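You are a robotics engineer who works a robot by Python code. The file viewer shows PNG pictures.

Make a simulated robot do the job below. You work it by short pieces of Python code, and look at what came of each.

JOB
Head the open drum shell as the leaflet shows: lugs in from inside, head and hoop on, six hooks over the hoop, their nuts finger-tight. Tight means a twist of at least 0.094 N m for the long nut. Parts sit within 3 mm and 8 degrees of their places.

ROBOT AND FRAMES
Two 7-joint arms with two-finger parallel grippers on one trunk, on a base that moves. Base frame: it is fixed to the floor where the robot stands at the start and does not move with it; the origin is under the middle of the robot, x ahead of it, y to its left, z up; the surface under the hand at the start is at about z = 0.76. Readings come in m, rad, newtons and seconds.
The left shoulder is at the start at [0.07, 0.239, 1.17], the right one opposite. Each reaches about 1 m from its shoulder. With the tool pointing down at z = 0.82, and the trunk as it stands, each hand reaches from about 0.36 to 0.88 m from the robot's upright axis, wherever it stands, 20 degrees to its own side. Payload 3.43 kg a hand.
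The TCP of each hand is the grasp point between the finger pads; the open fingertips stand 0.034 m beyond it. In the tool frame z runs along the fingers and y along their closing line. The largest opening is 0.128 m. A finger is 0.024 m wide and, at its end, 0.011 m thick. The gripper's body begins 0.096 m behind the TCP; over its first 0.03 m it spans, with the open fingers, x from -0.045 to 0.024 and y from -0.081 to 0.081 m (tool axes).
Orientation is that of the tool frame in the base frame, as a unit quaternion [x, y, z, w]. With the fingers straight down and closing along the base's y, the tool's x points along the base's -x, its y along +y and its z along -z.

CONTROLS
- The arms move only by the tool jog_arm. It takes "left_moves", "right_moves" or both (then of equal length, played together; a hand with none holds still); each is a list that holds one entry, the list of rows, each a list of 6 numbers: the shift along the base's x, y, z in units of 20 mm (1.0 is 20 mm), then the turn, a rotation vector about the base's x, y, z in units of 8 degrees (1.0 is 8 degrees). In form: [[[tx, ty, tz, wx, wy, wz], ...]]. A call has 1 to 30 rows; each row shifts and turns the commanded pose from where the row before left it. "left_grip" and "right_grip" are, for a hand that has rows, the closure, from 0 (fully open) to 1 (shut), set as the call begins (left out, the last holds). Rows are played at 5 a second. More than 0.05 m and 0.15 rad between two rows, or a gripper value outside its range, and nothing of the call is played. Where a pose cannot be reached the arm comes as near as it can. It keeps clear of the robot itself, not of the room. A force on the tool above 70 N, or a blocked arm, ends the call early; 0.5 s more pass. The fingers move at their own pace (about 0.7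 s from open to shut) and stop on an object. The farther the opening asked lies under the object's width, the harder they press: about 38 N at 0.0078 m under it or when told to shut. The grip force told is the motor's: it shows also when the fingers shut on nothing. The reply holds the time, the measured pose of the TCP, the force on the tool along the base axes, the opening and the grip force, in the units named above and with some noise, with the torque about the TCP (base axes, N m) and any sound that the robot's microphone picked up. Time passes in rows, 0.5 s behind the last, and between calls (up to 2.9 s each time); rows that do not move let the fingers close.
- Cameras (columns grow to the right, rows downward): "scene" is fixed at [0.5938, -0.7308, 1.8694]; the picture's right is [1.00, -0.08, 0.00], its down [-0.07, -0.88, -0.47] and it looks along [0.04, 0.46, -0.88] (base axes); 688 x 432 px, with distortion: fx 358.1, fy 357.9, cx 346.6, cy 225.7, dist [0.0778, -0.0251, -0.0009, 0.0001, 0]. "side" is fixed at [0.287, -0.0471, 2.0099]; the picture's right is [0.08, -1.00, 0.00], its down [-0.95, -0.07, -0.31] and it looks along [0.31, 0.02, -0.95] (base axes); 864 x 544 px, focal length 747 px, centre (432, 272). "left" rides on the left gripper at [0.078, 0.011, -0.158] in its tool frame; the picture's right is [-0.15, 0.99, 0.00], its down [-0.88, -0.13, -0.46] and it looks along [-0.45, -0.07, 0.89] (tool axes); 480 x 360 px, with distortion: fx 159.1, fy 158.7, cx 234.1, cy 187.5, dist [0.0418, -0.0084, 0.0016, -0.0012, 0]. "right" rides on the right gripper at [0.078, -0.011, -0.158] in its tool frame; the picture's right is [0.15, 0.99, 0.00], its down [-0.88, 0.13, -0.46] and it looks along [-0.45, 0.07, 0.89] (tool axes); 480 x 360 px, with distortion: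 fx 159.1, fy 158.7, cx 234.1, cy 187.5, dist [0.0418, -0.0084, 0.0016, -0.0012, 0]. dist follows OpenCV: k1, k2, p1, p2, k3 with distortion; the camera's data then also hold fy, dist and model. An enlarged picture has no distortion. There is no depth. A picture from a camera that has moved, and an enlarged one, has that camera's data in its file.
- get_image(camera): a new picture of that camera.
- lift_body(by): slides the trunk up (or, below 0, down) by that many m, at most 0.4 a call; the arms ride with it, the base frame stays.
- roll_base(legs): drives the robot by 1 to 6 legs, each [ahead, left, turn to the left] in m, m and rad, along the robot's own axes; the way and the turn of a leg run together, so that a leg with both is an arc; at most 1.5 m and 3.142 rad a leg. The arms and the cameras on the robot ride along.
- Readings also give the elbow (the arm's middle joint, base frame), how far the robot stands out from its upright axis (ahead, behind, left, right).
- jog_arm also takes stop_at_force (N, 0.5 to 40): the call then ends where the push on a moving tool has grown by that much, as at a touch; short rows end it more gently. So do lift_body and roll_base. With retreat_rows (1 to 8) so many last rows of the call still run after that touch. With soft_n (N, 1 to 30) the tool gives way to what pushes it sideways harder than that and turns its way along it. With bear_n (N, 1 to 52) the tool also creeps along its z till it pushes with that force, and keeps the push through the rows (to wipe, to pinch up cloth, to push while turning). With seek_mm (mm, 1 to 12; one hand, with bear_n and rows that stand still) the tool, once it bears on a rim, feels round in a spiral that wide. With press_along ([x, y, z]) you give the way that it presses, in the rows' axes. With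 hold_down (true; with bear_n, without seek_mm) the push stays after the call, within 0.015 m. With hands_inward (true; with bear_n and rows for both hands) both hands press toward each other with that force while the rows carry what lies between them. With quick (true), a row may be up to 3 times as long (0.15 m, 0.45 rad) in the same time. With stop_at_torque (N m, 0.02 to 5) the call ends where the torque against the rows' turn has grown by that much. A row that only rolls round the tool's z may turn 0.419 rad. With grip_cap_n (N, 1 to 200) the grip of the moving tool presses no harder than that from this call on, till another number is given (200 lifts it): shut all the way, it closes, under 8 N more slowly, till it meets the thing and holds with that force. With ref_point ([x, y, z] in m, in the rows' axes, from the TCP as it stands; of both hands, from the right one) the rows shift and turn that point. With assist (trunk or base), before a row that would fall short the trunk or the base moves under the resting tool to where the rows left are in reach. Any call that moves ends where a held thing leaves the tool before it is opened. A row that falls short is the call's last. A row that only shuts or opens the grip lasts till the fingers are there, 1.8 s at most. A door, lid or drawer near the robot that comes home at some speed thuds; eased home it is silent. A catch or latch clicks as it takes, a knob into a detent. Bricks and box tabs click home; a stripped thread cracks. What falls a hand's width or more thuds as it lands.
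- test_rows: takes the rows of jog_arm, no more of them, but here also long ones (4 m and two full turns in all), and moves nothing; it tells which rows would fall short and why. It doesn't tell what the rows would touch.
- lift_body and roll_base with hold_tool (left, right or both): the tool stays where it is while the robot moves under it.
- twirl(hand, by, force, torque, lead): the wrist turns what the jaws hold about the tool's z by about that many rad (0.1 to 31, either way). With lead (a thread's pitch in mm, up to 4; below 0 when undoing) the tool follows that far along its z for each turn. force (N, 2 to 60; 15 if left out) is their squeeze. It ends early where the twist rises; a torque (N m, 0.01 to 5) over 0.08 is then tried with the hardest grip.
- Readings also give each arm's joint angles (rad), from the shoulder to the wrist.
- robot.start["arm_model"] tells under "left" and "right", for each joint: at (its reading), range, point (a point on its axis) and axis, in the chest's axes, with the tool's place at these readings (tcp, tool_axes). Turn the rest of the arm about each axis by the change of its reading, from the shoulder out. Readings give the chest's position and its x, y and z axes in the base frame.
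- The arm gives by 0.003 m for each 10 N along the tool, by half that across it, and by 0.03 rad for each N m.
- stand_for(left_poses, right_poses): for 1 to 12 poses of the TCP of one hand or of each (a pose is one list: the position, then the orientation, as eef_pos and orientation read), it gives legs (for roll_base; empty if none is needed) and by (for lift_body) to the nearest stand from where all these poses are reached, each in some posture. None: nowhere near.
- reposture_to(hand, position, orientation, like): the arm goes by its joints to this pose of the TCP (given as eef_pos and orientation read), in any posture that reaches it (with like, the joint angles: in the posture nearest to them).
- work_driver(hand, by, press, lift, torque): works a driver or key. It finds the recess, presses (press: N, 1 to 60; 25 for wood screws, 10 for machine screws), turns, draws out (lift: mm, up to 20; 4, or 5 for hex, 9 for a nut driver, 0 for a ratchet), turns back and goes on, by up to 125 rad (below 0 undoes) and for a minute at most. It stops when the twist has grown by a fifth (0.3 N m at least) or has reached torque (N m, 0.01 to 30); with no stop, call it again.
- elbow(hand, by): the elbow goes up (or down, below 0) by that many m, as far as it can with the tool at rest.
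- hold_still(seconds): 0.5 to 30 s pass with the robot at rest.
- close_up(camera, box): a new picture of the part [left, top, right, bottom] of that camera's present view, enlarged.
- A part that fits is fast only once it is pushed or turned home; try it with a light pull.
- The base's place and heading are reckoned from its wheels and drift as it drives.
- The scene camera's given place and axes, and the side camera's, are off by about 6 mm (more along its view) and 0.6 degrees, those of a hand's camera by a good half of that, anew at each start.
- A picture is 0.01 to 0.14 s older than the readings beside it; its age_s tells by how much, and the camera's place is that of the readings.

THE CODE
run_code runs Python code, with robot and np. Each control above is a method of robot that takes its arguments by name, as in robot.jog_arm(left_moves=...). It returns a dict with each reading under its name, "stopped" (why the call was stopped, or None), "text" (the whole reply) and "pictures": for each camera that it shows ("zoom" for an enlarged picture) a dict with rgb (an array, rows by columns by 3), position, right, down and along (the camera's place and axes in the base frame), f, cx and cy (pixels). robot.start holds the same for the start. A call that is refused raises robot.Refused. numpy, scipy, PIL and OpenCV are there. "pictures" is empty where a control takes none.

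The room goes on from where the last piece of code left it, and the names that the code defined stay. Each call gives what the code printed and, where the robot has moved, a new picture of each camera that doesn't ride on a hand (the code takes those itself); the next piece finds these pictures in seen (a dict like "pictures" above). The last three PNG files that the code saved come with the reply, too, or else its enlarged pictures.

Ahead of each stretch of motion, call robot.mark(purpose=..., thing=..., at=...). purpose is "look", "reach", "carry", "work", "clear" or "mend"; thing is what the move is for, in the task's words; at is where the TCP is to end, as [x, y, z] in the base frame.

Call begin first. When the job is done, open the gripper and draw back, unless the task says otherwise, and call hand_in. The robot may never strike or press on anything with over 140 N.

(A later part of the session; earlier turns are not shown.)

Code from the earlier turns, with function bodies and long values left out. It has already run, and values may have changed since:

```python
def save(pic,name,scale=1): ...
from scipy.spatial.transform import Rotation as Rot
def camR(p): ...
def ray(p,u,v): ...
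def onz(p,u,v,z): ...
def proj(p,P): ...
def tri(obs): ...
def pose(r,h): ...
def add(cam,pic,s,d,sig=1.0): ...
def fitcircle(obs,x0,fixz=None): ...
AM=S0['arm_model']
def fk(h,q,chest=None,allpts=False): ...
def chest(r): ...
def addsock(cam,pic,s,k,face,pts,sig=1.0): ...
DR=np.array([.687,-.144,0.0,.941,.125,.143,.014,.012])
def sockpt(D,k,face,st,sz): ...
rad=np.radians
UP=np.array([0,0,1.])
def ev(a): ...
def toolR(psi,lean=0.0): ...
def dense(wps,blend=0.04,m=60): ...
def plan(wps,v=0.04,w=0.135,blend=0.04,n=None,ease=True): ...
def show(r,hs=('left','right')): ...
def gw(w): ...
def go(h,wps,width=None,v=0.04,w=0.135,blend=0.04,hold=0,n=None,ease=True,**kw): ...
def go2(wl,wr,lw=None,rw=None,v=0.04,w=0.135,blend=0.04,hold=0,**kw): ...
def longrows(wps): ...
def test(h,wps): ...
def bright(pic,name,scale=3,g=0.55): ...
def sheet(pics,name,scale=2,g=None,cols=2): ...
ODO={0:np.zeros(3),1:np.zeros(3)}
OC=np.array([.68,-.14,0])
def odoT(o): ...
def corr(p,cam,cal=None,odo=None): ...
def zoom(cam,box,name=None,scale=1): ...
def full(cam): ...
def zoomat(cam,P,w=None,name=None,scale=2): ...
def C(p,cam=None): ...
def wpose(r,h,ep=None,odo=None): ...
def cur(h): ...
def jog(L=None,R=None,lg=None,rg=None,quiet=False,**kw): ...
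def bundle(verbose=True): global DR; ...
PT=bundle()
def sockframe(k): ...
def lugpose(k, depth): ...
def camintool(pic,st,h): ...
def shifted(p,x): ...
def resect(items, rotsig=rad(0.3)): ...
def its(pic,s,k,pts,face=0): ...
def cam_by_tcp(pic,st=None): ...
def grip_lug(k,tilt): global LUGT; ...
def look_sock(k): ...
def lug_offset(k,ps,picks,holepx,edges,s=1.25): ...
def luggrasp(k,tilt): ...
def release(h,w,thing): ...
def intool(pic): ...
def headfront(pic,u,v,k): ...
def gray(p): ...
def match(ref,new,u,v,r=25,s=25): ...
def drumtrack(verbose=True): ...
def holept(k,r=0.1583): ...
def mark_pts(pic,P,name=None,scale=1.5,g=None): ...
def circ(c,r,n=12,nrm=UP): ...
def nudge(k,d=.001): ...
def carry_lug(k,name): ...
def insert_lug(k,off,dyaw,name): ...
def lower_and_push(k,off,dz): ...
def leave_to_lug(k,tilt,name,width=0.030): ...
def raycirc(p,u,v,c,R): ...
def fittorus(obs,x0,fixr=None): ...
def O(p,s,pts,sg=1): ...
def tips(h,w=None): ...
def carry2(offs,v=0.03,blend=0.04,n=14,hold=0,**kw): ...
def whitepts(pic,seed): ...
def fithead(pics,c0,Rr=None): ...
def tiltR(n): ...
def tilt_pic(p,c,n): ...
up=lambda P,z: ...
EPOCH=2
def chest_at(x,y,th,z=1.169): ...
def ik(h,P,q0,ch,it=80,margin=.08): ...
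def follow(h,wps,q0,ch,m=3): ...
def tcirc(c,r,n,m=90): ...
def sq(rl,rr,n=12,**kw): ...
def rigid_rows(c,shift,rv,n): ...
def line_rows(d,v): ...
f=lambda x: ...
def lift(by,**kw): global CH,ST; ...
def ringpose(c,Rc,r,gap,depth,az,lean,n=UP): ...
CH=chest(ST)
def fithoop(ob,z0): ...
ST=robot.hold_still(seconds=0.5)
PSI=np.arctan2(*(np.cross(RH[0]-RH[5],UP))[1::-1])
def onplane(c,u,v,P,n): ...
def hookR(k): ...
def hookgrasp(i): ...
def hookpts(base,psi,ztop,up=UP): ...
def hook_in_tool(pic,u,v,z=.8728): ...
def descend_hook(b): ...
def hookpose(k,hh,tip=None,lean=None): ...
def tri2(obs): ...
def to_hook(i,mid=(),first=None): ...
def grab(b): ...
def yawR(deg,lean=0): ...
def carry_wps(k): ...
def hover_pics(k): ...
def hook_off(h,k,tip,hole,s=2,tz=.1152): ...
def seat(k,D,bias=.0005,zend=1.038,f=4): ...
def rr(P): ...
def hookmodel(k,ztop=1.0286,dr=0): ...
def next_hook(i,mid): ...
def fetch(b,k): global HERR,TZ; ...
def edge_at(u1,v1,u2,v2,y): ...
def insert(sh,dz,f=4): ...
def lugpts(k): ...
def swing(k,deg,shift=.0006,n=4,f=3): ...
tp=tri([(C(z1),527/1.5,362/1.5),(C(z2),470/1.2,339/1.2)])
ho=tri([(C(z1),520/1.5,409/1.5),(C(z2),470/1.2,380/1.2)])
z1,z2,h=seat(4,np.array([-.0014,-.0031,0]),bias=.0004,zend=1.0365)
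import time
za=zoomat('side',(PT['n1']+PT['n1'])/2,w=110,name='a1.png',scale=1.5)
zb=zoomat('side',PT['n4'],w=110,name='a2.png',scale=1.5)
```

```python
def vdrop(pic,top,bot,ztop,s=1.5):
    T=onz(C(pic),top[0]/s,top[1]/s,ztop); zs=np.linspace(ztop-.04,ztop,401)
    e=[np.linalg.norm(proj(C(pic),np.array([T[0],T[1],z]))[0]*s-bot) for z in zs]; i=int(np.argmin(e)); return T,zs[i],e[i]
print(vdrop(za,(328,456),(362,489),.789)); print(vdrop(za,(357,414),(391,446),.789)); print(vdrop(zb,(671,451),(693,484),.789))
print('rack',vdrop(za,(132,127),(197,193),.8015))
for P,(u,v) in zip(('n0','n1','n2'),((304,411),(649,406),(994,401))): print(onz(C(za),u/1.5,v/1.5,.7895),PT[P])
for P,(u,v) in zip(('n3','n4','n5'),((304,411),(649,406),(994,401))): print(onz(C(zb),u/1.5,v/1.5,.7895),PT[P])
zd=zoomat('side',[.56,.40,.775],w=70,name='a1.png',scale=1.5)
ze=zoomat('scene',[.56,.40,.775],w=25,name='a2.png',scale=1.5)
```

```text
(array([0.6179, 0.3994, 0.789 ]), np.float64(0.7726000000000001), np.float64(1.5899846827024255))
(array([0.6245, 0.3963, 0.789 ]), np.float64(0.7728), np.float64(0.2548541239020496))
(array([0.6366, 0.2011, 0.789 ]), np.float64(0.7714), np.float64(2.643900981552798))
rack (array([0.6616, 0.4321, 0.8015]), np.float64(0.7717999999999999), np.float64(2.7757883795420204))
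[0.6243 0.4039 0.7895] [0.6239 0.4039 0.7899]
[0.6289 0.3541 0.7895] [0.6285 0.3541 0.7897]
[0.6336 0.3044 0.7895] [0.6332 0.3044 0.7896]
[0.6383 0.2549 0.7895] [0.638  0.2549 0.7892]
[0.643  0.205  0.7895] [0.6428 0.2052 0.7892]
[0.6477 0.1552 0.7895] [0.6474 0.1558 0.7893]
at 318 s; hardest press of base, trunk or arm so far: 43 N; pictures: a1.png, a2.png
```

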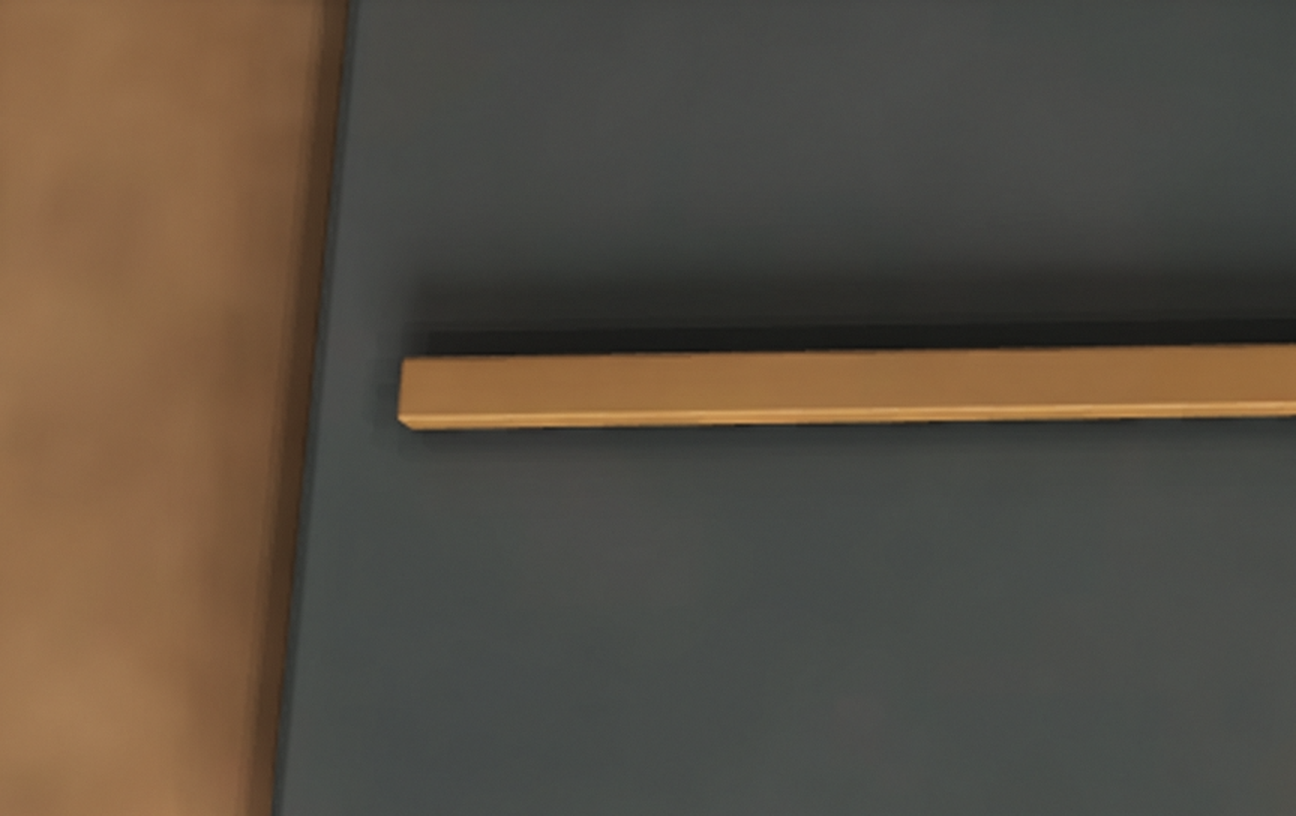

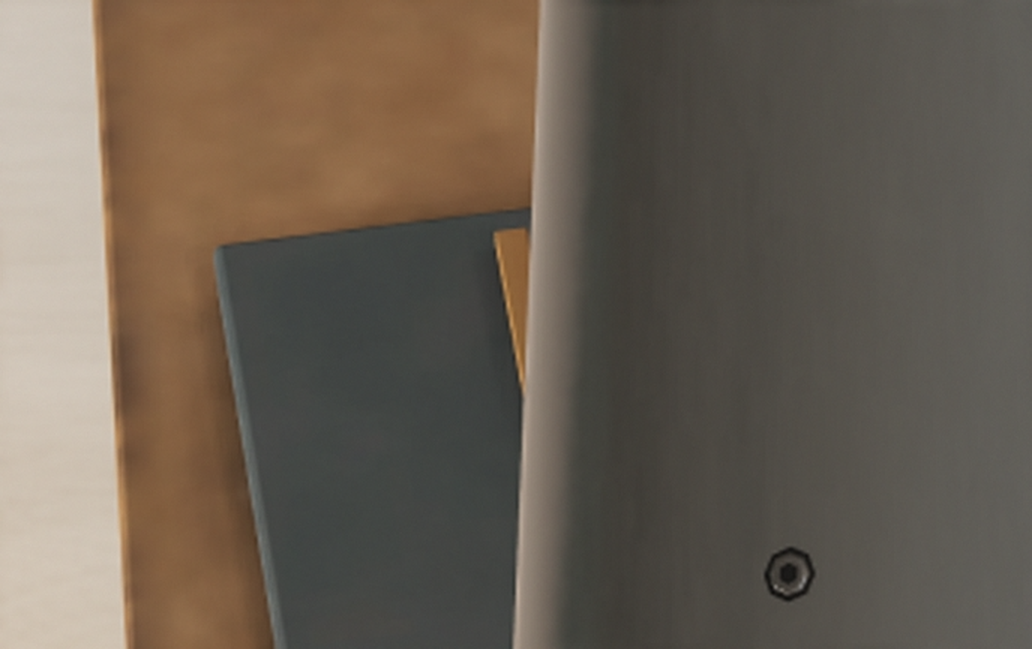

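```python
TAU=rad(16)
def flatR(hd,tau=None):
    tau=TAU if tau is None else tau
    return toolR(hd+np.pi,-(np.pi/2-tau))
def nutpose(P,hd,d=.005,tau=None):
    # P: point on the nut's axis at the height of the finger's middle line there
    R=flatR(hd,tau); return np.array(P)-R[:,2]*(.034-d),R
RNG=np.array(AM['left']['range'])
def marg(q): return np.minimum(q-RNG[:,0],RNG[:,1]-q)
def ikn(h,P,q0,ch,it=6):
    q,e,el=ik(h,P,q0,ch); mid=RNG.mean(1); half=(RNG[:,1]-RNG[:,0])/2
    for _ in range(it):
        p,R,pts,ax=fk(h,q,ch,True); J=np.r_[np.cross(ax,p-pts).T,.3*ax.T]; n=np.linalg.svd(J)[2][-1]
        g=-((q-mid)/half)**3/half; q,e,el=ik(h,P,q+n*np.clip(n@g*.8,-.25,.25),ch)
    return q,e,el
STN=holept(3); STN[2]=.915
rng=np.random.default_rng(0)
def evalbase(x,y,th,z,seed,verbose=False):
    ch=chest_at(x,y,th,z); q,e,el=ikn('left',nutpose(STN,0),seed,ch); Q={0:(q,e,el)}
    for s in(1,-1):
        qq=q
        for a in(20,40,60):
            qq,e,el=ik('left',nutpose(STN,rad(a*s)),qq,ch); Q[a*s]=(qq,e,el)
    ks=sorted(Q); qs=np.array([Q[k][0] for k in ks]); err=max(Q[k][1] for k in ks)
    if verbose:
        for k in ks: print(k,Q[k][0].round(2),round(Q[k][1],4),Q[k][2].round(2))
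    return err,min(marg(q).min() for q in qs),np.abs(np.diff(qs,axis=0)).max()/rad(20),q,min(Q[k][2][2] for k in ks)
sol=[]
ch=chest_at(-.1,-.3,0,1.25)
for _ in range(40):
    s=RNG[:,0]+rng.random(7)*(RNG[:,1]-RNG[:,0]); q,e,el=ikn('left',nutpose(STN,0),s,ch,12)
    if e<1e-3 and not any(np.abs(q-o).max()<.4 for o in sol): sol.append(q); print(q.round(2),el.round(2),marg(q).min().round(2))
```

```text
[ 0.25  0.48 -0.78  2.21 -0.49 -1.21 -2.16] [0.09 0.12 0.88] 0.31
code75:14: RuntimeWarning: divide by zero encountered in scalar divide
  dq*=min(1,.2/np.abs(dq).max()); q=np.clip(q+dq,lo,hi)
[ 0.17  0.4  -0.66  2.21  2.66  1.14  0.85] [0.06 0.09 0.86] 0.2
[-0.08 -0.28 -0.04  2.21 -0.13 -0.84  2.96] [-0.03 -0.18  0.84] 0.04
at 318 s; hardest press of base, trunk or arm so far: 43 N; pictures: none, as the robot has not moved
```

```python
import warnings; warnings.filterwarnings('ignore')
res=[]; t0=time.time()
for x in(-.3,-.2,-.1,0):
  for y in(-.45,-.3,-.15):
    for th in(-.3,0,.3):
      for z in(1.05,1.2,1.35):
        r=evalbase(x,y,th,z,sol[0]); res.append((x,y,th,z,r[0],r[1],r[2],r[4],r[3]))
print(time.time()-t0)
ok=[r for r in res if r[4]<1e-3]; ok.sort(key=lambda r:-min(r[5],.45)+.1*r[6])
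for r in ok[:30]: print(np.round(r[:8],2),r[8].round(2))
```

```text
7.18639063835144
[-0.3  -0.45 -0.3   1.35  0.    0.41  1.83  1.01] [ 0.17  0.89 -0.54  1.63 -0.51 -0.67 -1.6 ]
[ 0.   -0.45  0.3   1.35  0.    0.36  1.44  0.93] [ 0.22  0.69 -0.97  2.05 -0.6  -0.77 -1.87]
[-0.2  -0.45  0.    1.35  0.    0.38  1.67  0.98] [ 0.34  0.72 -0.79  1.74 -0.5  -0.71 -1.78]
[-0.3  -0.3  -0.3   1.35  0.    0.34  1.68  1.  ] [ 0.33  0.65 -0.68  1.65 -0.53 -0.9  -1.75]
[-0.1  -0.45  0.3   1.35  0.    0.31  1.56  0.96] [ 0.43  0.57 -1.02  1.82 -0.49 -0.72 -1.89]
[-0.1  -0.45  0.    1.35  0.    0.28  1.64  0.95] [ 0.11  0.8  -0.74  1.99 -0.61 -0.81 -1.72]
[-0.3  -0.45  0.    1.2   0.    0.28  2.07  0.93] [ 0.73  0.75 -0.89  1.73 -0.07 -0.83 -2.01]
[-0.1  -0.3   0.    1.35  0.    0.21  1.44  0.94] [ 0.21  0.51 -0.9   1.98 -0.69 -1.04 -1.88]
[-0.2  -0.3   0.    1.35  0.    0.21  1.53  0.97] [ 0.41  0.46 -0.92  1.73 -0.58 -0.94 -1.85]
[ 0.   -0.3   0.    1.35  0.    0.2   1.46  0.92] [-0.    0.54 -0.91  2.16 -0.85 -1.1  -1.89]
[-0.2  -0.45  0.3   1.2   0.    0.22  1.78  0.91] [ 0.81  0.53 -1.09  1.82 -0.08 -0.89 -2.06]
[-0.3  -0.3   0.    1.2   0.    0.22  1.89  0.92] [ 0.77  0.47 -0.96  1.72 -0.21 -1.06 -2.01]
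[-0.2  -0.15 -0.3   1.35  0.    0.16  1.44  0.96] [ 0.29  0.39 -0.78  1.79 -0.72 -1.18 -1.85]
[ 0.   -0.45  0.    1.35  0.    0.25  2.31  0.93] [-0.14  0.87 -0.7   2.17 -0.79 -0.89 -1.63]
[-0.2  -0.3  -0.3   1.35  0.    0.18  1.68  0.96] [ 0.13  0.68 -0.65  1.92 -0.63 -1.04 -1.75]
[-0.2  -0.45 -0.3   1.35  0.    0.24  2.32  0.98] [-0.09  0.96 -0.47  1.9  -0.62 -0.82 -1.5 ]
[-0.2  -0.45  0.3   1.35  0.    0.18  2.    1.  ] [ 0.61  0.44 -1.06  1.52 -0.43 -0.61 -1.87]
[ 0.   -0.3   0.3   1.35  0.    0.11  1.33  0.93] [ 0.23  0.4  -1.13  2.03 -0.73 -1.01 -1.98]
[-0.3  -0.45 -0.3   1.2   0.    0.13  1.74  0.92] [ 0.29  1.1  -0.53  1.93 -0.14 -0.88 -1.79]
[ 0.   -0.15 -0.3   1.35  0.    0.08  1.34  0.92] [-0.09  0.32 -0.85  2.12 -1.06 -1.32 -1.92]
[-0.1  -0.15 -0.3   1.35  0.    0.08  1.4   0.93] [ 0.1   0.36 -0.8   1.99 -0.87 -1.27 -1.9 ]
[-0.1  -0.45  0.    1.2   0.    0.09  1.6   0.83] [ 0.29  0.94 -0.71  2.31 -0.25 -1.09 -1.93]
[-0.1  -0.3   0.3   1.35  0.    0.08  1.46  0.95] [ 0.42  0.31 -1.14  1.8  -0.61 -0.94 -1.94]
[ 0.   -0.45  0.3   1.2   0.    0.09  1.59  0.81] [ 0.44  0.76 -0.97  2.38 -0.24 -1.1  -2.07]
[-0.2  -0.15 -0.3   1.2   0.    0.08  1.59  0.85] [ 0.46  0.43 -0.76  2.09 -0.49 -1.48 -2.11]
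[-0.2  -0.3  -0.3   1.2   0.    0.08  1.61  0.85] [ 0.3   0.8  -0.62  2.24 -0.32 -1.33 -1.96]
[-0.1  -0.45  0.3   1.2   0.    0.08  1.66  0.86] [ 0.64  0.65 -1.02  2.12 -0.15 -1.02 -2.07]
[ 0.   -0.3   0.3   1.2   0.    0.08  1.7   0.81] [ 0.44  0.37 -1.13  2.36 -0.46 -1.39 -2.21]
[-0.1  -0.3  -0.3   1.35  0.    0.11  2.11  0.93] [-0.08  0.68 -0.65  2.13 -0.77 -1.15 -1.74]
[-0.2  -0.45  0.    1.2   0.    0.08  1.84  0.89] [ 0.52  0.85 -0.8   2.04 -0.14 -0.97 -1.97]
at 318 s; hardest press of base, trunk or arm so far: 43 N; pictures: none, as the robot has not moved
```

```python
NUT=[np.array([x,y,.7895]) for x,y in((.6243,.4039),(.6289,.3541),(.6336,.3044),(.6383,.2549),(.643,.205),(.6477,.1552))]
HOLD=(holept(3)*[1,1,0]+[-.007,0,1.040],toolR(DR[2]))
qR=np.array(ST['right_joint angles'])
def evalall(x,y,th,z,verbose=False):
    r=evalbase(x,y,th,z,sol[0],verbose); ch=chest_at(x,y,th,z); out=[]
    for i in(5,0):
        q=r[3]
        P=nutpose(NUT[i]-UP*.003,PSI+rad(30)); w,o=follow('left',[P],q,ch,4); q,e,el=ikn('left',P,o[-1][0],ch,3); out+=[e,marg(q).min()]
        if verbose: print('pick',i,q.round(2),round(e,4),el.round(2))
    w,o=follow('right',[HOLD],qR,ch,4); q,e,el=ikn('right',HOLD,o[-1][0],ch,3)
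    if verbose: print('hold',q.round(2),round(e,4),el.round(2))
    return max(r[0],out[0],out[2],e),r[1],r[2],out[1],out[3],marg(q).min()
res=[]
for x in(-.05,.03,.1,.151):
  for y in(-.45,-.37,-.281):
    for th in(.171,.35,.55):
      for z in(1.33,1.39,1.45):
        res.append((x,y,th,z)+evalall(x,y,th,z))
ok=[r for r in res if r[4]<1e-3]; ok.sort(key=lambda r:-min(r[5],r[7]+.1,r[8]+.1,r[9],.45)+.15*r[6])
for r in ok[:20]: print(np.round(r,2))
print(evalall(.151,-.281,.171,1.44,True))
r=zoom('right',[0,0,480,360]); 
for u,v in((326,140),(290,183),(175,290),(180,375),(432,245)): print((u,v),onz(C(r),u/2,v/2,0.0))
```

```text
[ 0.1  -0.45  0.55  1.33  0.    0.34  1.33  0.78  0.27  0.59]
[ 0.15 -0.37  0.35  1.39  0.    0.29  1.43  0.88  0.92  0.43]
[ 0.15 -0.37  0.55  1.39  0.    0.26  1.26  0.73  0.72  0.43]
[ 0.15 -0.45  0.55  1.33  0.    0.26  1.29  0.87  0.66  0.51]
[ 0.03 -0.37  0.17  1.39  0.    0.29  1.51  0.86  0.63  0.35]
[ 0.15 -0.37  0.55  1.33  0.    0.24  1.22  0.82  0.94  0.39]
[ 0.1  -0.37  0.17  1.39  0.    0.31  1.7   0.94  0.9   0.31]
[ 0.1  -0.37  0.35  1.33  0.    0.25  1.29  0.89  1.05  0.51]
[ 0.1  -0.37  0.35  1.39  0.    0.26  1.37  0.81  0.75  0.51]
[ 0.1  -0.45  0.35  1.33  0.    0.26  1.41  0.96  0.71  0.35]
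[ 0.03 -0.37  0.17  1.33  0.    0.25  1.39  0.94  0.97  0.36]
[ 0.03 -0.37  0.35  1.33  0.    0.24  1.34  0.8   0.8   0.58]
[-0.05 -0.37  0.17  1.33  0.    0.24  1.42  0.84  0.6   0.37]
[ 0.1  -0.37  0.55  1.33  0.    0.22  1.29  0.74  0.82  0.47]
[ 0.1  -0.37  0.55  1.39  0.    0.2   1.3   0.65  0.41  0.51]
[ 0.03 -0.37  0.35  1.39  0.    0.21  1.38  0.71  0.22  0.57]
[ 0.15 -0.45  0.35  1.39  0.    0.37  1.92  0.94  0.48  0.29]
[ 0.15 -0.37  0.35  1.33  0.    0.18  1.29  0.89  1.17  0.43]
[ 0.15 -0.28  0.35  1.33  0.    0.14  1.16  0.83  1.07  0.3 ]
[ 0.15 -0.37  0.35  1.45  0.    0.27  2.01  0.79  0.48  0.44]
-60 [ 0.61  0.91 -1.76  1.86 -2.21 -0.35 -0.3 ] 0.0002 [0.28 0.31 1.2 ]
-40 [-0.02  0.82 -1.07  1.98 -1.42 -0.22 -1.29] 0.0001 [0.14 0.26 1.13]
-20 [-0.12  0.69 -1.11  2.03 -1.21 -0.64 -1.57] 0.0 [0.11 0.21 1.09]
0 [-0.23  0.48 -1.06  2.   -1.27 -0.94 -1.65] 0.0 [0.08 0.12 1.05]
20 [-0.28  0.23 -1.    1.89 -1.39 -1.2  -1.65] 0.0 [0.07 0.02 1.03]
40 [-0.28 -0.01 -0.92  1.72 -1.51 -1.43 -1.6 ] 0.0 [ 0.09 -0.08  1.02]
60 [-0.22 -0.23 -0.8   1.52 -1.6  -1.65 -1.5 ] 0.0 [ 0.13 -0.16  1.03]
pick 5 [ 0.    0.42 -0.75  1.36 -1.18 -1.   -1.18] 0.0001 [0.18 0.12 1.04]
pick 0 [ 0.08  0.71 -0.72  1.08 -1.27 -0.71 -0.72] 0.0001 [0.18 0.23 1.1 ]
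hold [ 1.52  0.02 -2.01  2.   -1.81  1.19 -0.95] 0.0 [ 0.68 -0.41  1.41]
(np.float64(0.0002277529589213864), np.float64(0.17504062493053513), np.float64(2.8354418392627054), np.float64(0.8218191334857539), np.float64(1.0405734222148546), np.float64(0.4249315934057612))
(326, 140) [ 0.1231 -0.9634  0.    ]
(290, 183) [ 0.177  -1.1308  0.    ]
(175, 290) [ 0.3038 -1.716   0.    ]
(180, 375) [ 0.5807 -1.9532  0.    ]
(432, 245) [ 0.5125 -0.789   0.    ]
at 318 s; hardest press of base, trunk or arm so far: 43 N; pictures: 692_zoom.png
```

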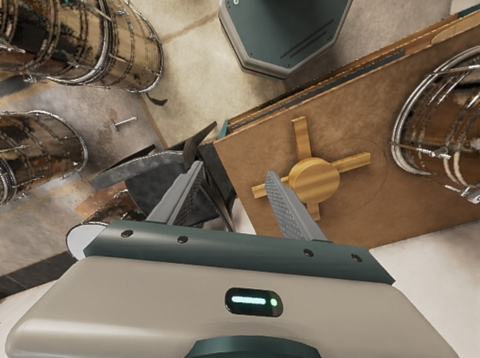

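```python
def asif(P,cand):
    c=chest_at(*cand); A=CH[1]@c[1].T
    return CH[0]+A@(P[0]-c[0]),A@P[1]
for cand in((.03,-.37,.35,1.35),(-.03,-.38,.171,1.36),(.05,-.42,.35,1.36)):
    print(cand,np.round(evalall(*cand,True),2))
    p,R=cur('left')
    pk=nutpose(NUT[5]-UP*.003,PSI+rad(30))
    seq=[(np.array([.6,.0,1.1]),toolR(rad(-20))),(np.array([.55,.1,1.0]),toolR(rad(-80),rad(-10))),(np.array([.55,.1,.95]),toolR(rad(-140),rad(-40))),pk,up(pk,.1),nutpose(STN-[.05,0,0],0),nutpose(STN,0),nutpose(STN,rad(-30)),nutpose(STN,rad(-60)),nutpose(STN,rad(0)),nutpose(STN,rad(30)),nutpose(STN,rad(60))]
    print(test('left',[asif(P,cand) for P in seq]))
```

```text
-60 [ 0.83  0.81 -1.51  1.67 -0.36  0.42 -1.94] 0.0 [0.14 0.23 1.14]
-40 [ 0.59  0.83 -1.33  1.9  -0.37 -0.05 -1.96] 0.0 [0.08 0.22 1.1 ]
-20 [ 0.36  0.73 -1.17  2.05 -0.5  -0.5  -1.95] 0.0 [0.05 0.17 1.04]
0 [ 0.2   0.54 -1.09  2.09 -0.68 -0.9  -1.95] 0.0001 [0.03 0.09 0.98]
20 [ 0.11  0.29 -1.04  2.02 -0.91 -1.21 -1.96] 0.0 [ 0.04 -0.01  0.94]
40 [ 0.09  0.05 -0.98  1.85 -1.13 -1.46 -1.9 ] 0.0 [ 0.07 -0.11  0.93]
60 [ 0.13 -0.17 -0.9   1.6  -1.31 -1.67 -1.79] 0.0 [ 0.12 -0.19  0.94]
pick 5 [ 0.37  0.37 -0.81  1.23 -0.91 -0.8  -1.45] 0.0001 [0.13 0.06 0.98]
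pick 0 [ 0.53  0.49 -0.6   0.72 -1.46 -0.29 -0.83] 0.0003 [0.15 0.13 1.03]
hold [ 1.59  0.17 -1.81  1.72 -1.58  1.34 -1.26] 0.0 [ 0.59 -0.47  1.35]
(0.03, -0.37, 0.35, 1.35) [0.   0.23 1.35 0.77 0.68 0.58]
every row is in reach
-60 [ 0.59  0.88 -1.16  1.58 -0.53  0.51 -1.81] 0.0 [0.12 0.2  1.12]
-40 [ 0.42  0.9  -1.08  1.83 -0.52  0.01 -1.81] 0.0 [0.07 0.2  1.1 ]
-20 [ 0.26  0.8  -1.    1.98 -0.57 -0.48 -1.82] 0.0001 [0.05 0.17 1.06]
0 [ 0.17  0.6  -0.95  2.04 -0.69 -0.9  -1.86] 0.0001 [0.04 0.1  1.  ]
20 [ 0.12  0.35 -0.9   1.97 -0.87 -1.23 -1.88] 0.0 [0.05 0.   0.96]
40 [ 0.14  0.11 -0.85  1.8  -1.07 -1.49 -1.84] 0.0 [ 0.08 -0.09  0.94]
60 [ 0.22 -0.1  -0.76  1.55 -1.23 -1.7  -1.74] 0.0 [ 0.12 -0.18  0.95]
pick 5 [ 0.37  0.43 -0.7   1.13 -0.92 -0.78 -1.36] 0.0001 [0.14 0.05 1.  ]
pick 0 [ 0.6   0.56 -0.75  0.44 -1.66 -0.36 -0.36] 0.0 [0.19 0.11 1.07]
hold [ 1.54 -0.06 -1.77  1.34 -1.55  1.37 -1.58] 0.0 [ 0.49 -0.47  1.34]
(-0.03, -0.38, 0.171, 1.36) [0.   0.3  1.44 0.83 0.41 0.34]
every row is in reach
-60 [ 0.67  0.86 -1.29  1.62 -0.54  0.58 -1.84] 0.0 [0.11 0.18 1.13]
-40 [ 0.48  0.9  -1.19  1.86 -0.52  0.1  -1.85] 0.0 [0.06 0.18 1.11]
-20 [ 0.28  0.83 -1.09  2.03 -0.58 -0.37 -1.86] 0.0001 [0.03 0.14 1.07]
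0 [ 0.15  0.65 -1.02  2.1  -0.7  -0.8  -1.89] 0.0001 [0.02 0.08 1.01]
20 [ 0.06  0.41 -0.97  2.06 -0.88 -1.14 -1.91] 0.0 [ 0.03 -0.02  0.96]
40 [ 0.04  0.15 -0.92  1.92 -1.09 -1.4  -1.89] 0.0 [ 0.06 -0.12  0.93]
60 [ 0.08 -0.07 -0.85  1.7  -1.28 -1.62 -1.81] 0.0 [ 0.11 -0.2   0.94]
pick 5 [ 0.35  0.42 -0.75  1.2  -0.94 -0.7  -1.39] 0.0001 [0.13 0.03 0.99]
pick 0 [ 0.68  0.51 -0.96  0.39 -1.85 -0.37 -0.1 ] 0.0001 [0.21 0.09 1.07]
hold [ 1.57  0.05 -1.81  1.6  -1.57  1.33 -1.25] 0.0001 [ 0.6  -0.46  1.36]
(0.05, -0.42, 0.35, 1.36) [0.   0.33 1.38 0.82 0.36 0.45]
every row is in reach
at 318 s; hardest press of base, trunk or arm so far: 43 N; pictures: scene, side
```

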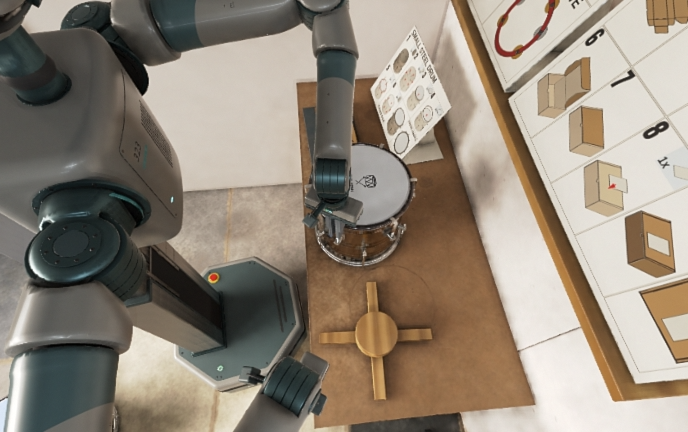

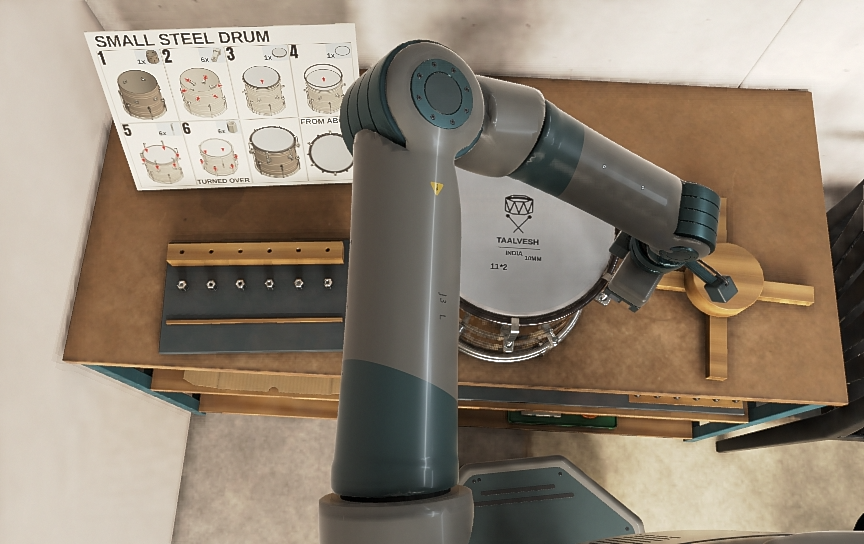

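```python
release('left',.028,'hook')
p,R=cur('left'); tgt=p+UP*.065+R[:,0]*.012
robot.mark(purpose='clear',thing='hook',at=tgt.tolist())
go('left',[(p+UP*.035+R[:,0]*.003,R,.015),(tgt,R)],v=.03,quiet=True)
print(OC,ODO,EPOCH)
z2=zoomat('scene',[DR[0],DR[1],.95],w=150,name='a2.png',scale=2)
```

```text
[ 0.68 -0.14  0.  ] {0: array([0., 0., 0.]), 1: array([0.0007, 0.0007, 0.0003]), 2: array([-0.0012,  0.0003,  0.0003])} 2
at 320 s; hardest press of base, trunk or arm so far: 43 N; pictures: scene, side, a2.png
```

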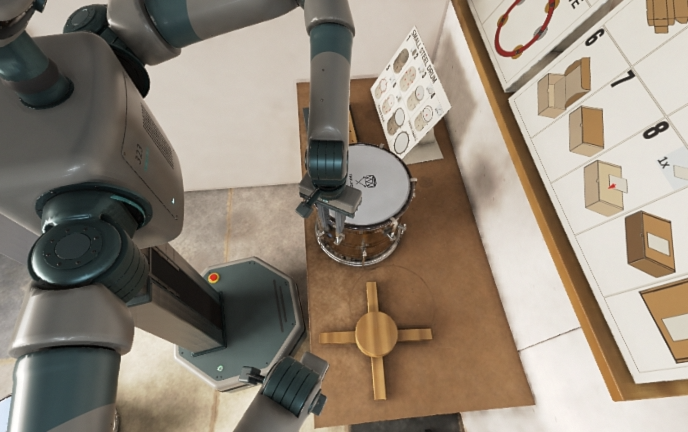

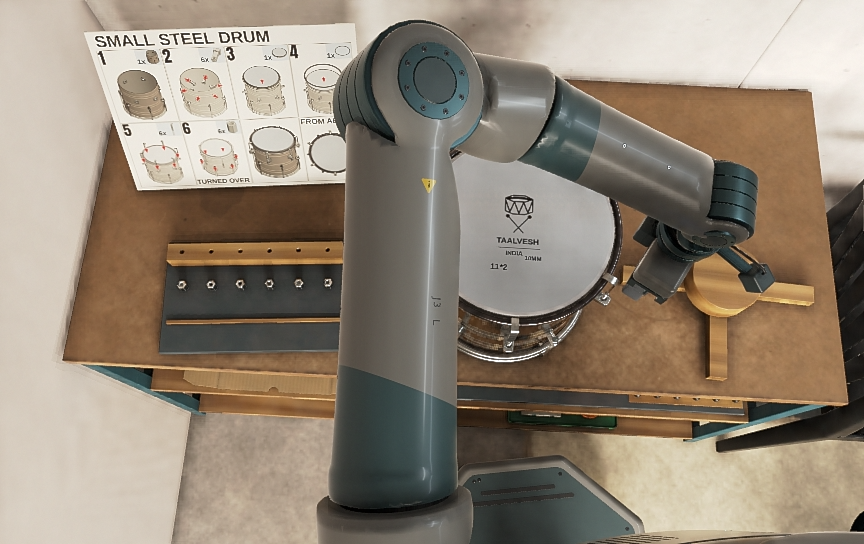

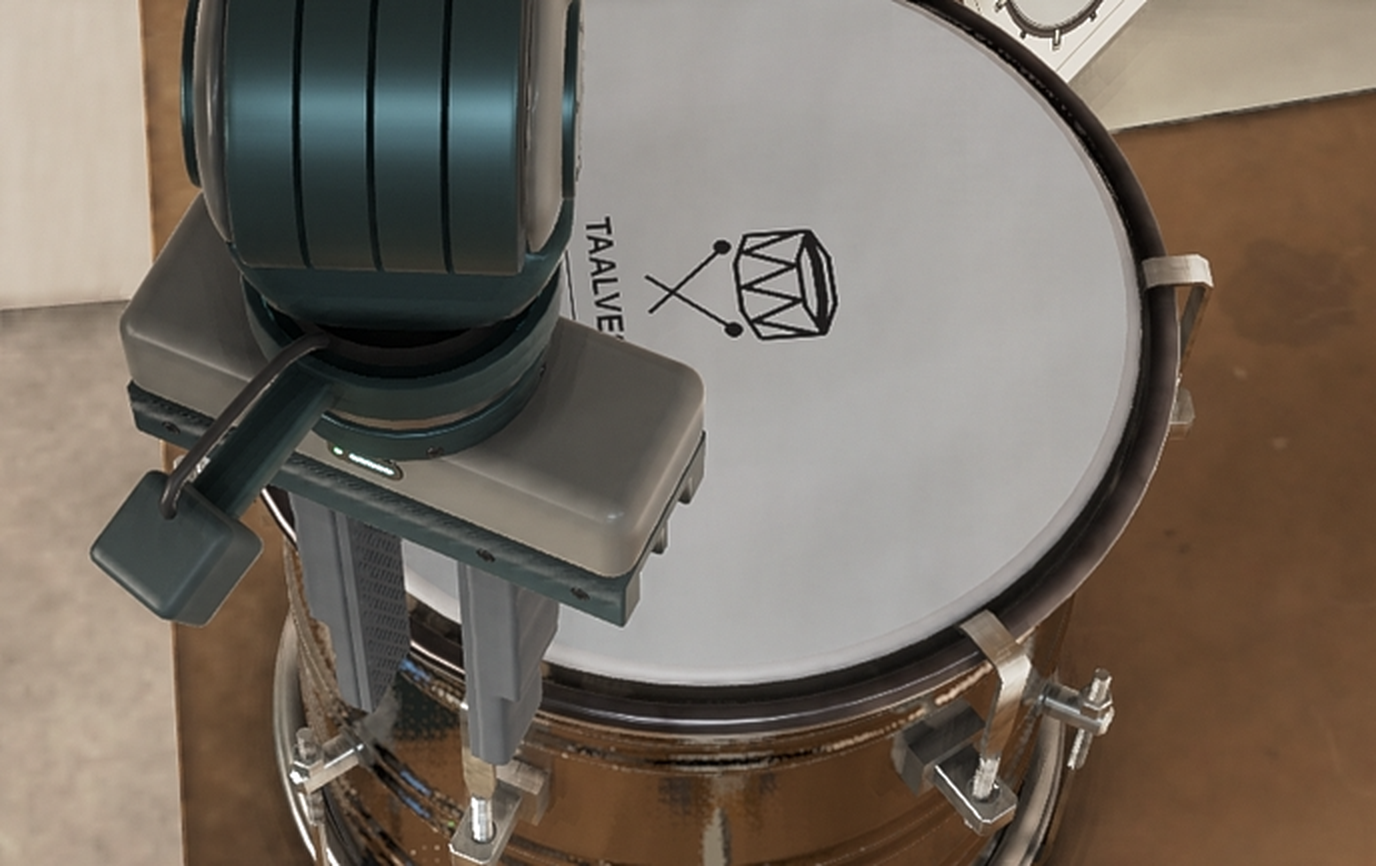

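```python
def botpose(az,z=.872,d=.017):
    return nutpose(np.array([DR[0],DR[1],z])+ev(az)*.1583,az+np.pi,d=d,tau=rad(10))
for cand in((.06,-.39,.28,1.39),(.02,-.38,.22,1.39),(.0,-.36,.171,1.39)):
    print(cand,np.round(evalall(*cand),2))
    pk=nutpose(NUT[0]-UP*.003,PSI+rad(30))
    seq=[(np.array([.6,.0,1.1]),toolR(rad(-20))),(np.array([.55,.1,1.0]),toolR(rad(-80),rad(-10))),(np.array([.55,.1,.95]),toolR(rad(-140),rad(-40))),pk,up(pk,.1),nutpose(STN-[.05,0,0],0),nutpose(STN,0),nutpose(STN,rad(-60)),nutpose(STN,rad(0)),nutpose(STN,rad(60)),botpose(rad(210)),botpose(rad(180)),botpose(rad(150))]
    print(test('left',[asif(P,cand) for P in seq]))
    ch=chest_at(*cand); q,e,el=ikn('left',botpose(rad(210)),evalbase(*cand,sol[0])[3],ch,3); print(q.round(2),el.round(2),e)
    print(test('right',[asif(P,cand) for P in [(np.array([.5,-.4,1.12]),toolR(0)),up(HOLD,.06),HOLD]]))
```

```text
(0.06, -0.39, 0.28, 1.39) [0.   0.29 1.43 0.83 0.53 0.42]
every row is in reach
[-0.01  0.07 -0.97  1.59 -1.36 -1.22 -1.59] [ 0.07 -0.13  0.96] 0.00026469571314704756
right hand would fall short: row 1, 2, 3 (row 1: joint 4 at its end (1 is at the shoulder); short by 0.297 m and 0.349 rad; another posture of the arm reaches the last pose; with assist the robot looks for a place from which the rows are in reach)
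(0.02, -0.38, 0.22, 1.39) [0.   0.28 1.46 0.81 0.41 0.39]
every row is in reach
[ 0.06  0.05 -0.95  1.53 -1.32 -1.24 -1.58] [ 0.08 -0.13  0.96] 0.000284546077200519
right hand would fall short: row 1, 2, 3 (row 1: the arm would meet the other arm; short by 0.064 m and 0.07 rad; another posture of the arm reaches the last pose; with assist the robot looks for a place from which the rows are in reach)
(0.0, -0.36, 0.171, 1.39) [0.   0.26 1.47 0.81 0.5  0.38]
every row is in reach
[ 0.09  0.02 -0.94  1.48 -1.31 -1.28 -1.57] [ 0.09 -0.12  0.97] 0.00014000586670406516
right hand would fall short: row 1, 2, 3 (row 1: the arm would meet the other arm; short by 0.061 m and 0.087 rad; another posture of the arm reaches the last pose; with assist the robot looks for a place from which the rows are in reach)
at 320 s; hardest press of base, trunk or arm so far: 43 N; pictures: scene, side
```

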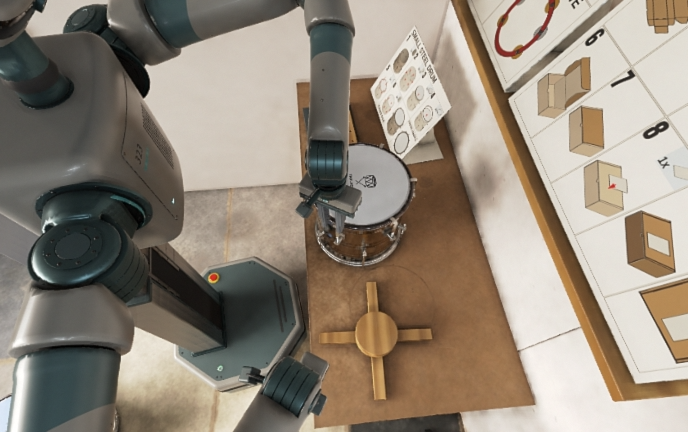

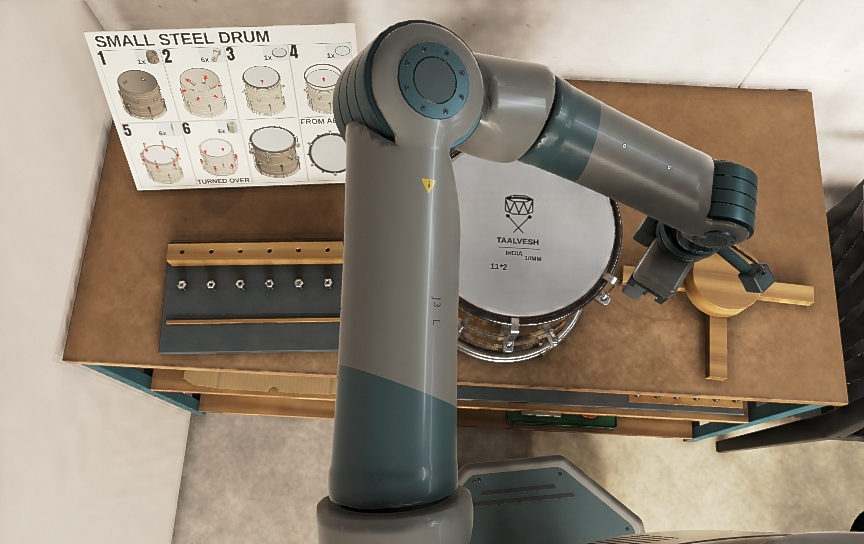

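```python
robot.mark(purpose='reach',thing='long nut',at=(cur('left')[0]+[-.13,-.08,0]).tolist())
ST=robot.roll_base(legs=[[-.148,-.072,.049]]); CH=chest(ST); print(ST['text'])
EPOCH=3; ODO[3]=ODO[2].copy()
l=zoom('left',[150,60,330,195]); r=zoom('right',[240,0,480,180])
pts=np.array([lugpts(k)[j] for k in(3,4,5) for j in range(1,5)])
mark_pts(l,pts,'a1.png',2); mark_pts(r,pts,'a2.png',2)
```

```text
clock: 322.2
left_eef_pos: [0.4678, -0.3833, 1.1057]
left_orientation: [-0.525, 0.851, 0.006, 0.012]
left_ft_force: [-0.8, -0.2, 0.7]
left_ft_torque: [0.03, -0.02, 0.03]
left_gripper_width: 0.0281
left_gripper_force: 0.1
left_joint angles: [1.848, -0.024, -1.977, 1.923, 1.693, -1.117, 2.745]
left_elbow: [0.448, -0.0826, 1.4928]
right_eef_pos: [0.4094, -0.7641, 1.0498]
right_orientation: [0.236, 0.972, 0.002, 0.001]
right_ft_force: [-0.5, 0.3, -0.5]
right_ft_torque: [0.02, -0.04, -0.02]
right_gripper_width: 0.0803
right_gripper_force: 0.1
right_joint angles: [1.435, 1.693, -1.824, 2.466, -1.873, 1.314, -1.63]
right_elbow: [0.2151, -1.0237, 1.3809]
trunk travel left (down, up): [-0.867, 0.073]
robot x, y, heading: [0.0198, -0.3835, 0.224]
stands out: [0.561, 0.299, 0.302, 0.748]
chest position: [0.0223, -0.3861, 1.3865]
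chest axes: [[0.9749, 0.2226, -0.0012], [-0.2226, 0.9749, 0.0031], [0.0019, -0.0027, 1.0]]
hardest press of base, trunk or arm so far: 43 N
stops so far: 1
at 322 s; hardest press of base, trunk or arm so far: 43 N; pictures: scene, side, a1.png, a2.png
```

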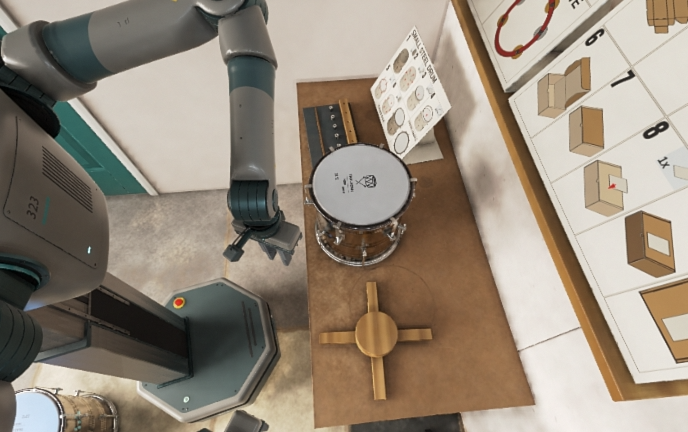

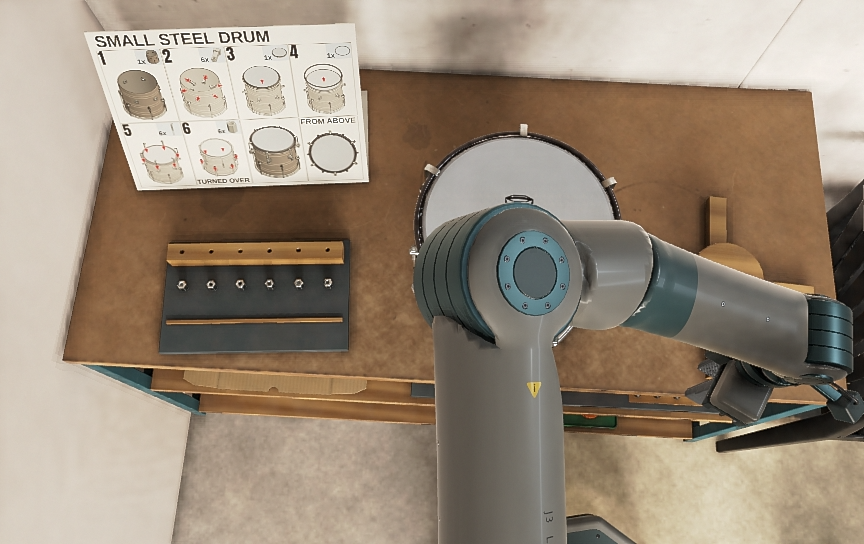

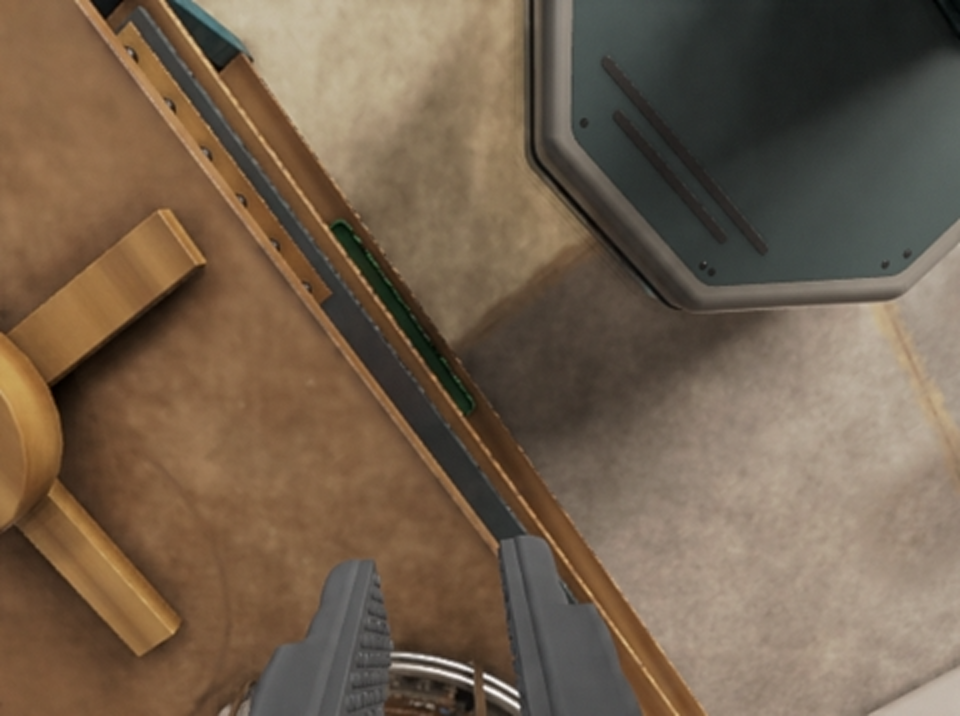

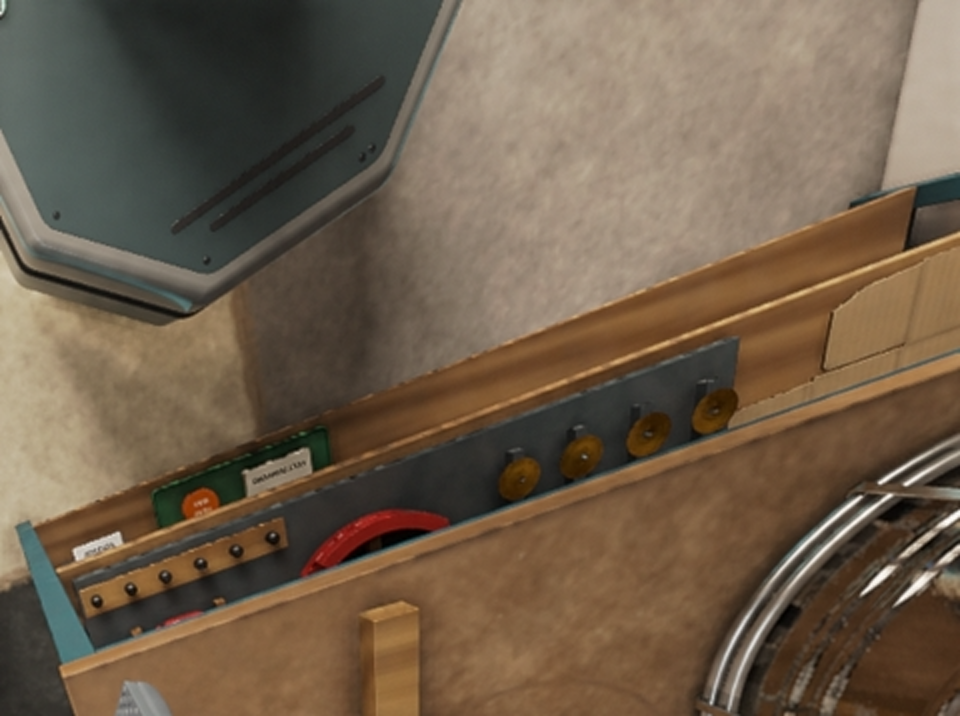

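```python
def pickpose(i,hd=None,z=.7845,d=.0055):
    hd=PSI+rad(30) if hd is None else hd
    P=NUT[i].copy(); P[2]=z; return nutpose(P,hd,d)
pk=pickpose(5)
wl=[(np.array([.48,-.08,1.11]),toolR(rad(-25),rad(-8)),.08),(np.array([.55,.14,.99]),toolR(rad(-105),rad(-42)),.08),(pk[0]+[-.025,.012,.06],pk[1],.03),(pk[0]+UP*.007,pk[1])]
wr=[(np.array([.47,-.45,1.11]),toolR(rad(-5)),.1),(HOLD[0]+[-.003,0,.06],HOLD[1],.02),(HOLD[0]+[0,0,.03],HOLD[1])]
a=plan([cur('left')]+wl,.04,.135); print(len(a))
def test2(wl,wr):
    n=max(len(wl),len(wr)); a=plan([cur('left')]+wl,n=12,ease=False); b=plan([cur('right')]+wr,n=12,ease=False)
    return robot.test_rows(left_moves=[a.tolist()],right_moves=[b.tolist()])['text']
print(test2(wl,wr))
def bodypts(p,R):
    return np.array([p+R@[x,y,z] for x in(-.045,0,.024) for y in(-.081,-.04,0,.04,.081) for z in(-.096,-.14) if not(x<-.03 and abs(y)>.05)]+[p+R@[x,y,z] for x,y,z in((0,0,.034),(.1,.011,-.158),(0,0,0),(0,0,-.05))])
def clear_drum(rows,h='left',start=None):
    p,R=start or cur(h); m=9;mz=9
    for r in rows:
        p=p+r[:3]*.02; R=Rot.from_rotvec(r[3:]*rad(8)).as_matrix()@R; B=bodypts(p,R)
        d=np.hypot(np.maximum(np.hypot(B[:,0]-DR[0],B[:,1]-DR[1])-.168,0),np.maximum(B[:,2]-1.03,0)); m=min(m,d.min()); mz=min(mz,B[B[:,0]>.49,2].min(initial=9))
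    return round(m,3),round(mz,3)
print(clear_drum(a))
w,out=follow('left',wl,ST['left_joint angles'],CH,m=8); print(w)
for q,e,el in out: print(q.round(2),el.round(3))
```

```text
33
right hand would fall short: row 2, 3 (row 2: joint 4 at its end (1 is at the shoulder); short by 0.019 m and 0.017 rad; another posture of the arm reaches the last pose; with assist the robot looks for a place from which the rows are in reach)
(np.float64(0.016), np.float64(0.783))
0.000252519936689382
[ 1.83  0.63 -2.06  1.98  1.73 -1.3   0.59] [0.328 0.162 1.469]
[ 1.71  0.55 -2.49  1.76  0.97 -1.29 -0.57] [0.351 0.147 1.418]
[ 1.19  0.53 -2.49  1.41 -0.17 -1.38 -0.48] [0.323 0.131 1.223]
[ 1.07  0.41 -2.46  1.15 -0.15 -1.27 -0.44] [0.328 0.087 1.174]
at 322 s; hardest press of base, trunk or arm so far: 43 N; pictures: scene, side
```

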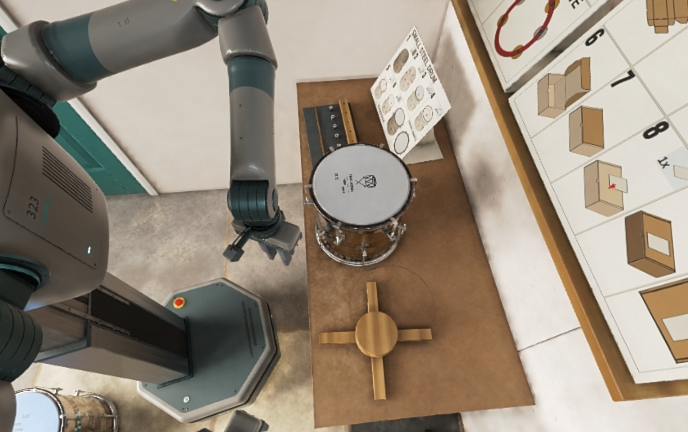

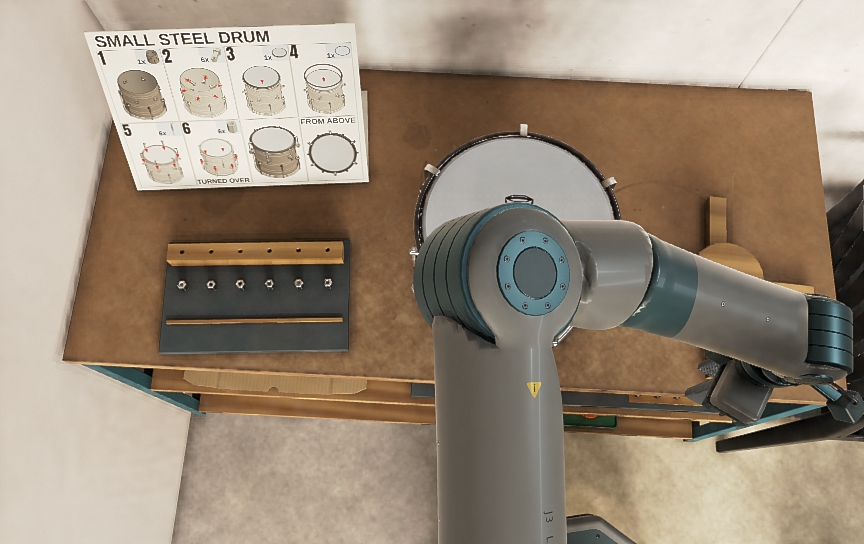

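```python
wl=[(np.array([.47,-.06,1.11]),toolR(rad(-25),rad(-8)),.08),(np.array([.54,.19,.98]),toolR(rad(-105),rad(-45)),.08),(pk[0]+[-.015,.022,.055],pk[1],.03),(pk[0]+UP*.008,pk[1])]
wr=[(np.array([.54,-.62,1.10]),toolR(rad(-15)),.1),(np.array([.54,-.36,1.11]),toolR(rad(-5)),.1),(HOLD[0]+[-.003,0,.06],HOLD[1],.02),(HOLD[0]+[0,0,.03],HOLD[1])]
a=plan([cur('left')]+wl,.04,.135); print(len(a),clear_drum(a)); t=test2(wl,wr); print(t)
if 'every row' in t and clear_drum(a)[0]>.018:
    robot.mark(purpose='reach',thing='long nut',at=wl[-1][0].tolist())
    go2(wl,wr,.028,.028,hold=1,quiet=True); print(ST['text']); print(cur('left')[0]-wl[-1][0],cur('right')[0]-wr[-1][0])
    h=zoom('left',[195,135,275,195],'a3.png',2); hr=zoom('right',[195,135,275,195],'a2.png',1.5); z1=zoomat('scene',holept(3)+UP*.05,w=70,name='a1.png',scale=1.5)
```

```text
33 (np.float64(0.018), np.float64(0.784))
every row is in reach
at 322 s; hardest press of base, trunk or arm so far: 43 N; pictures: scene, side
```

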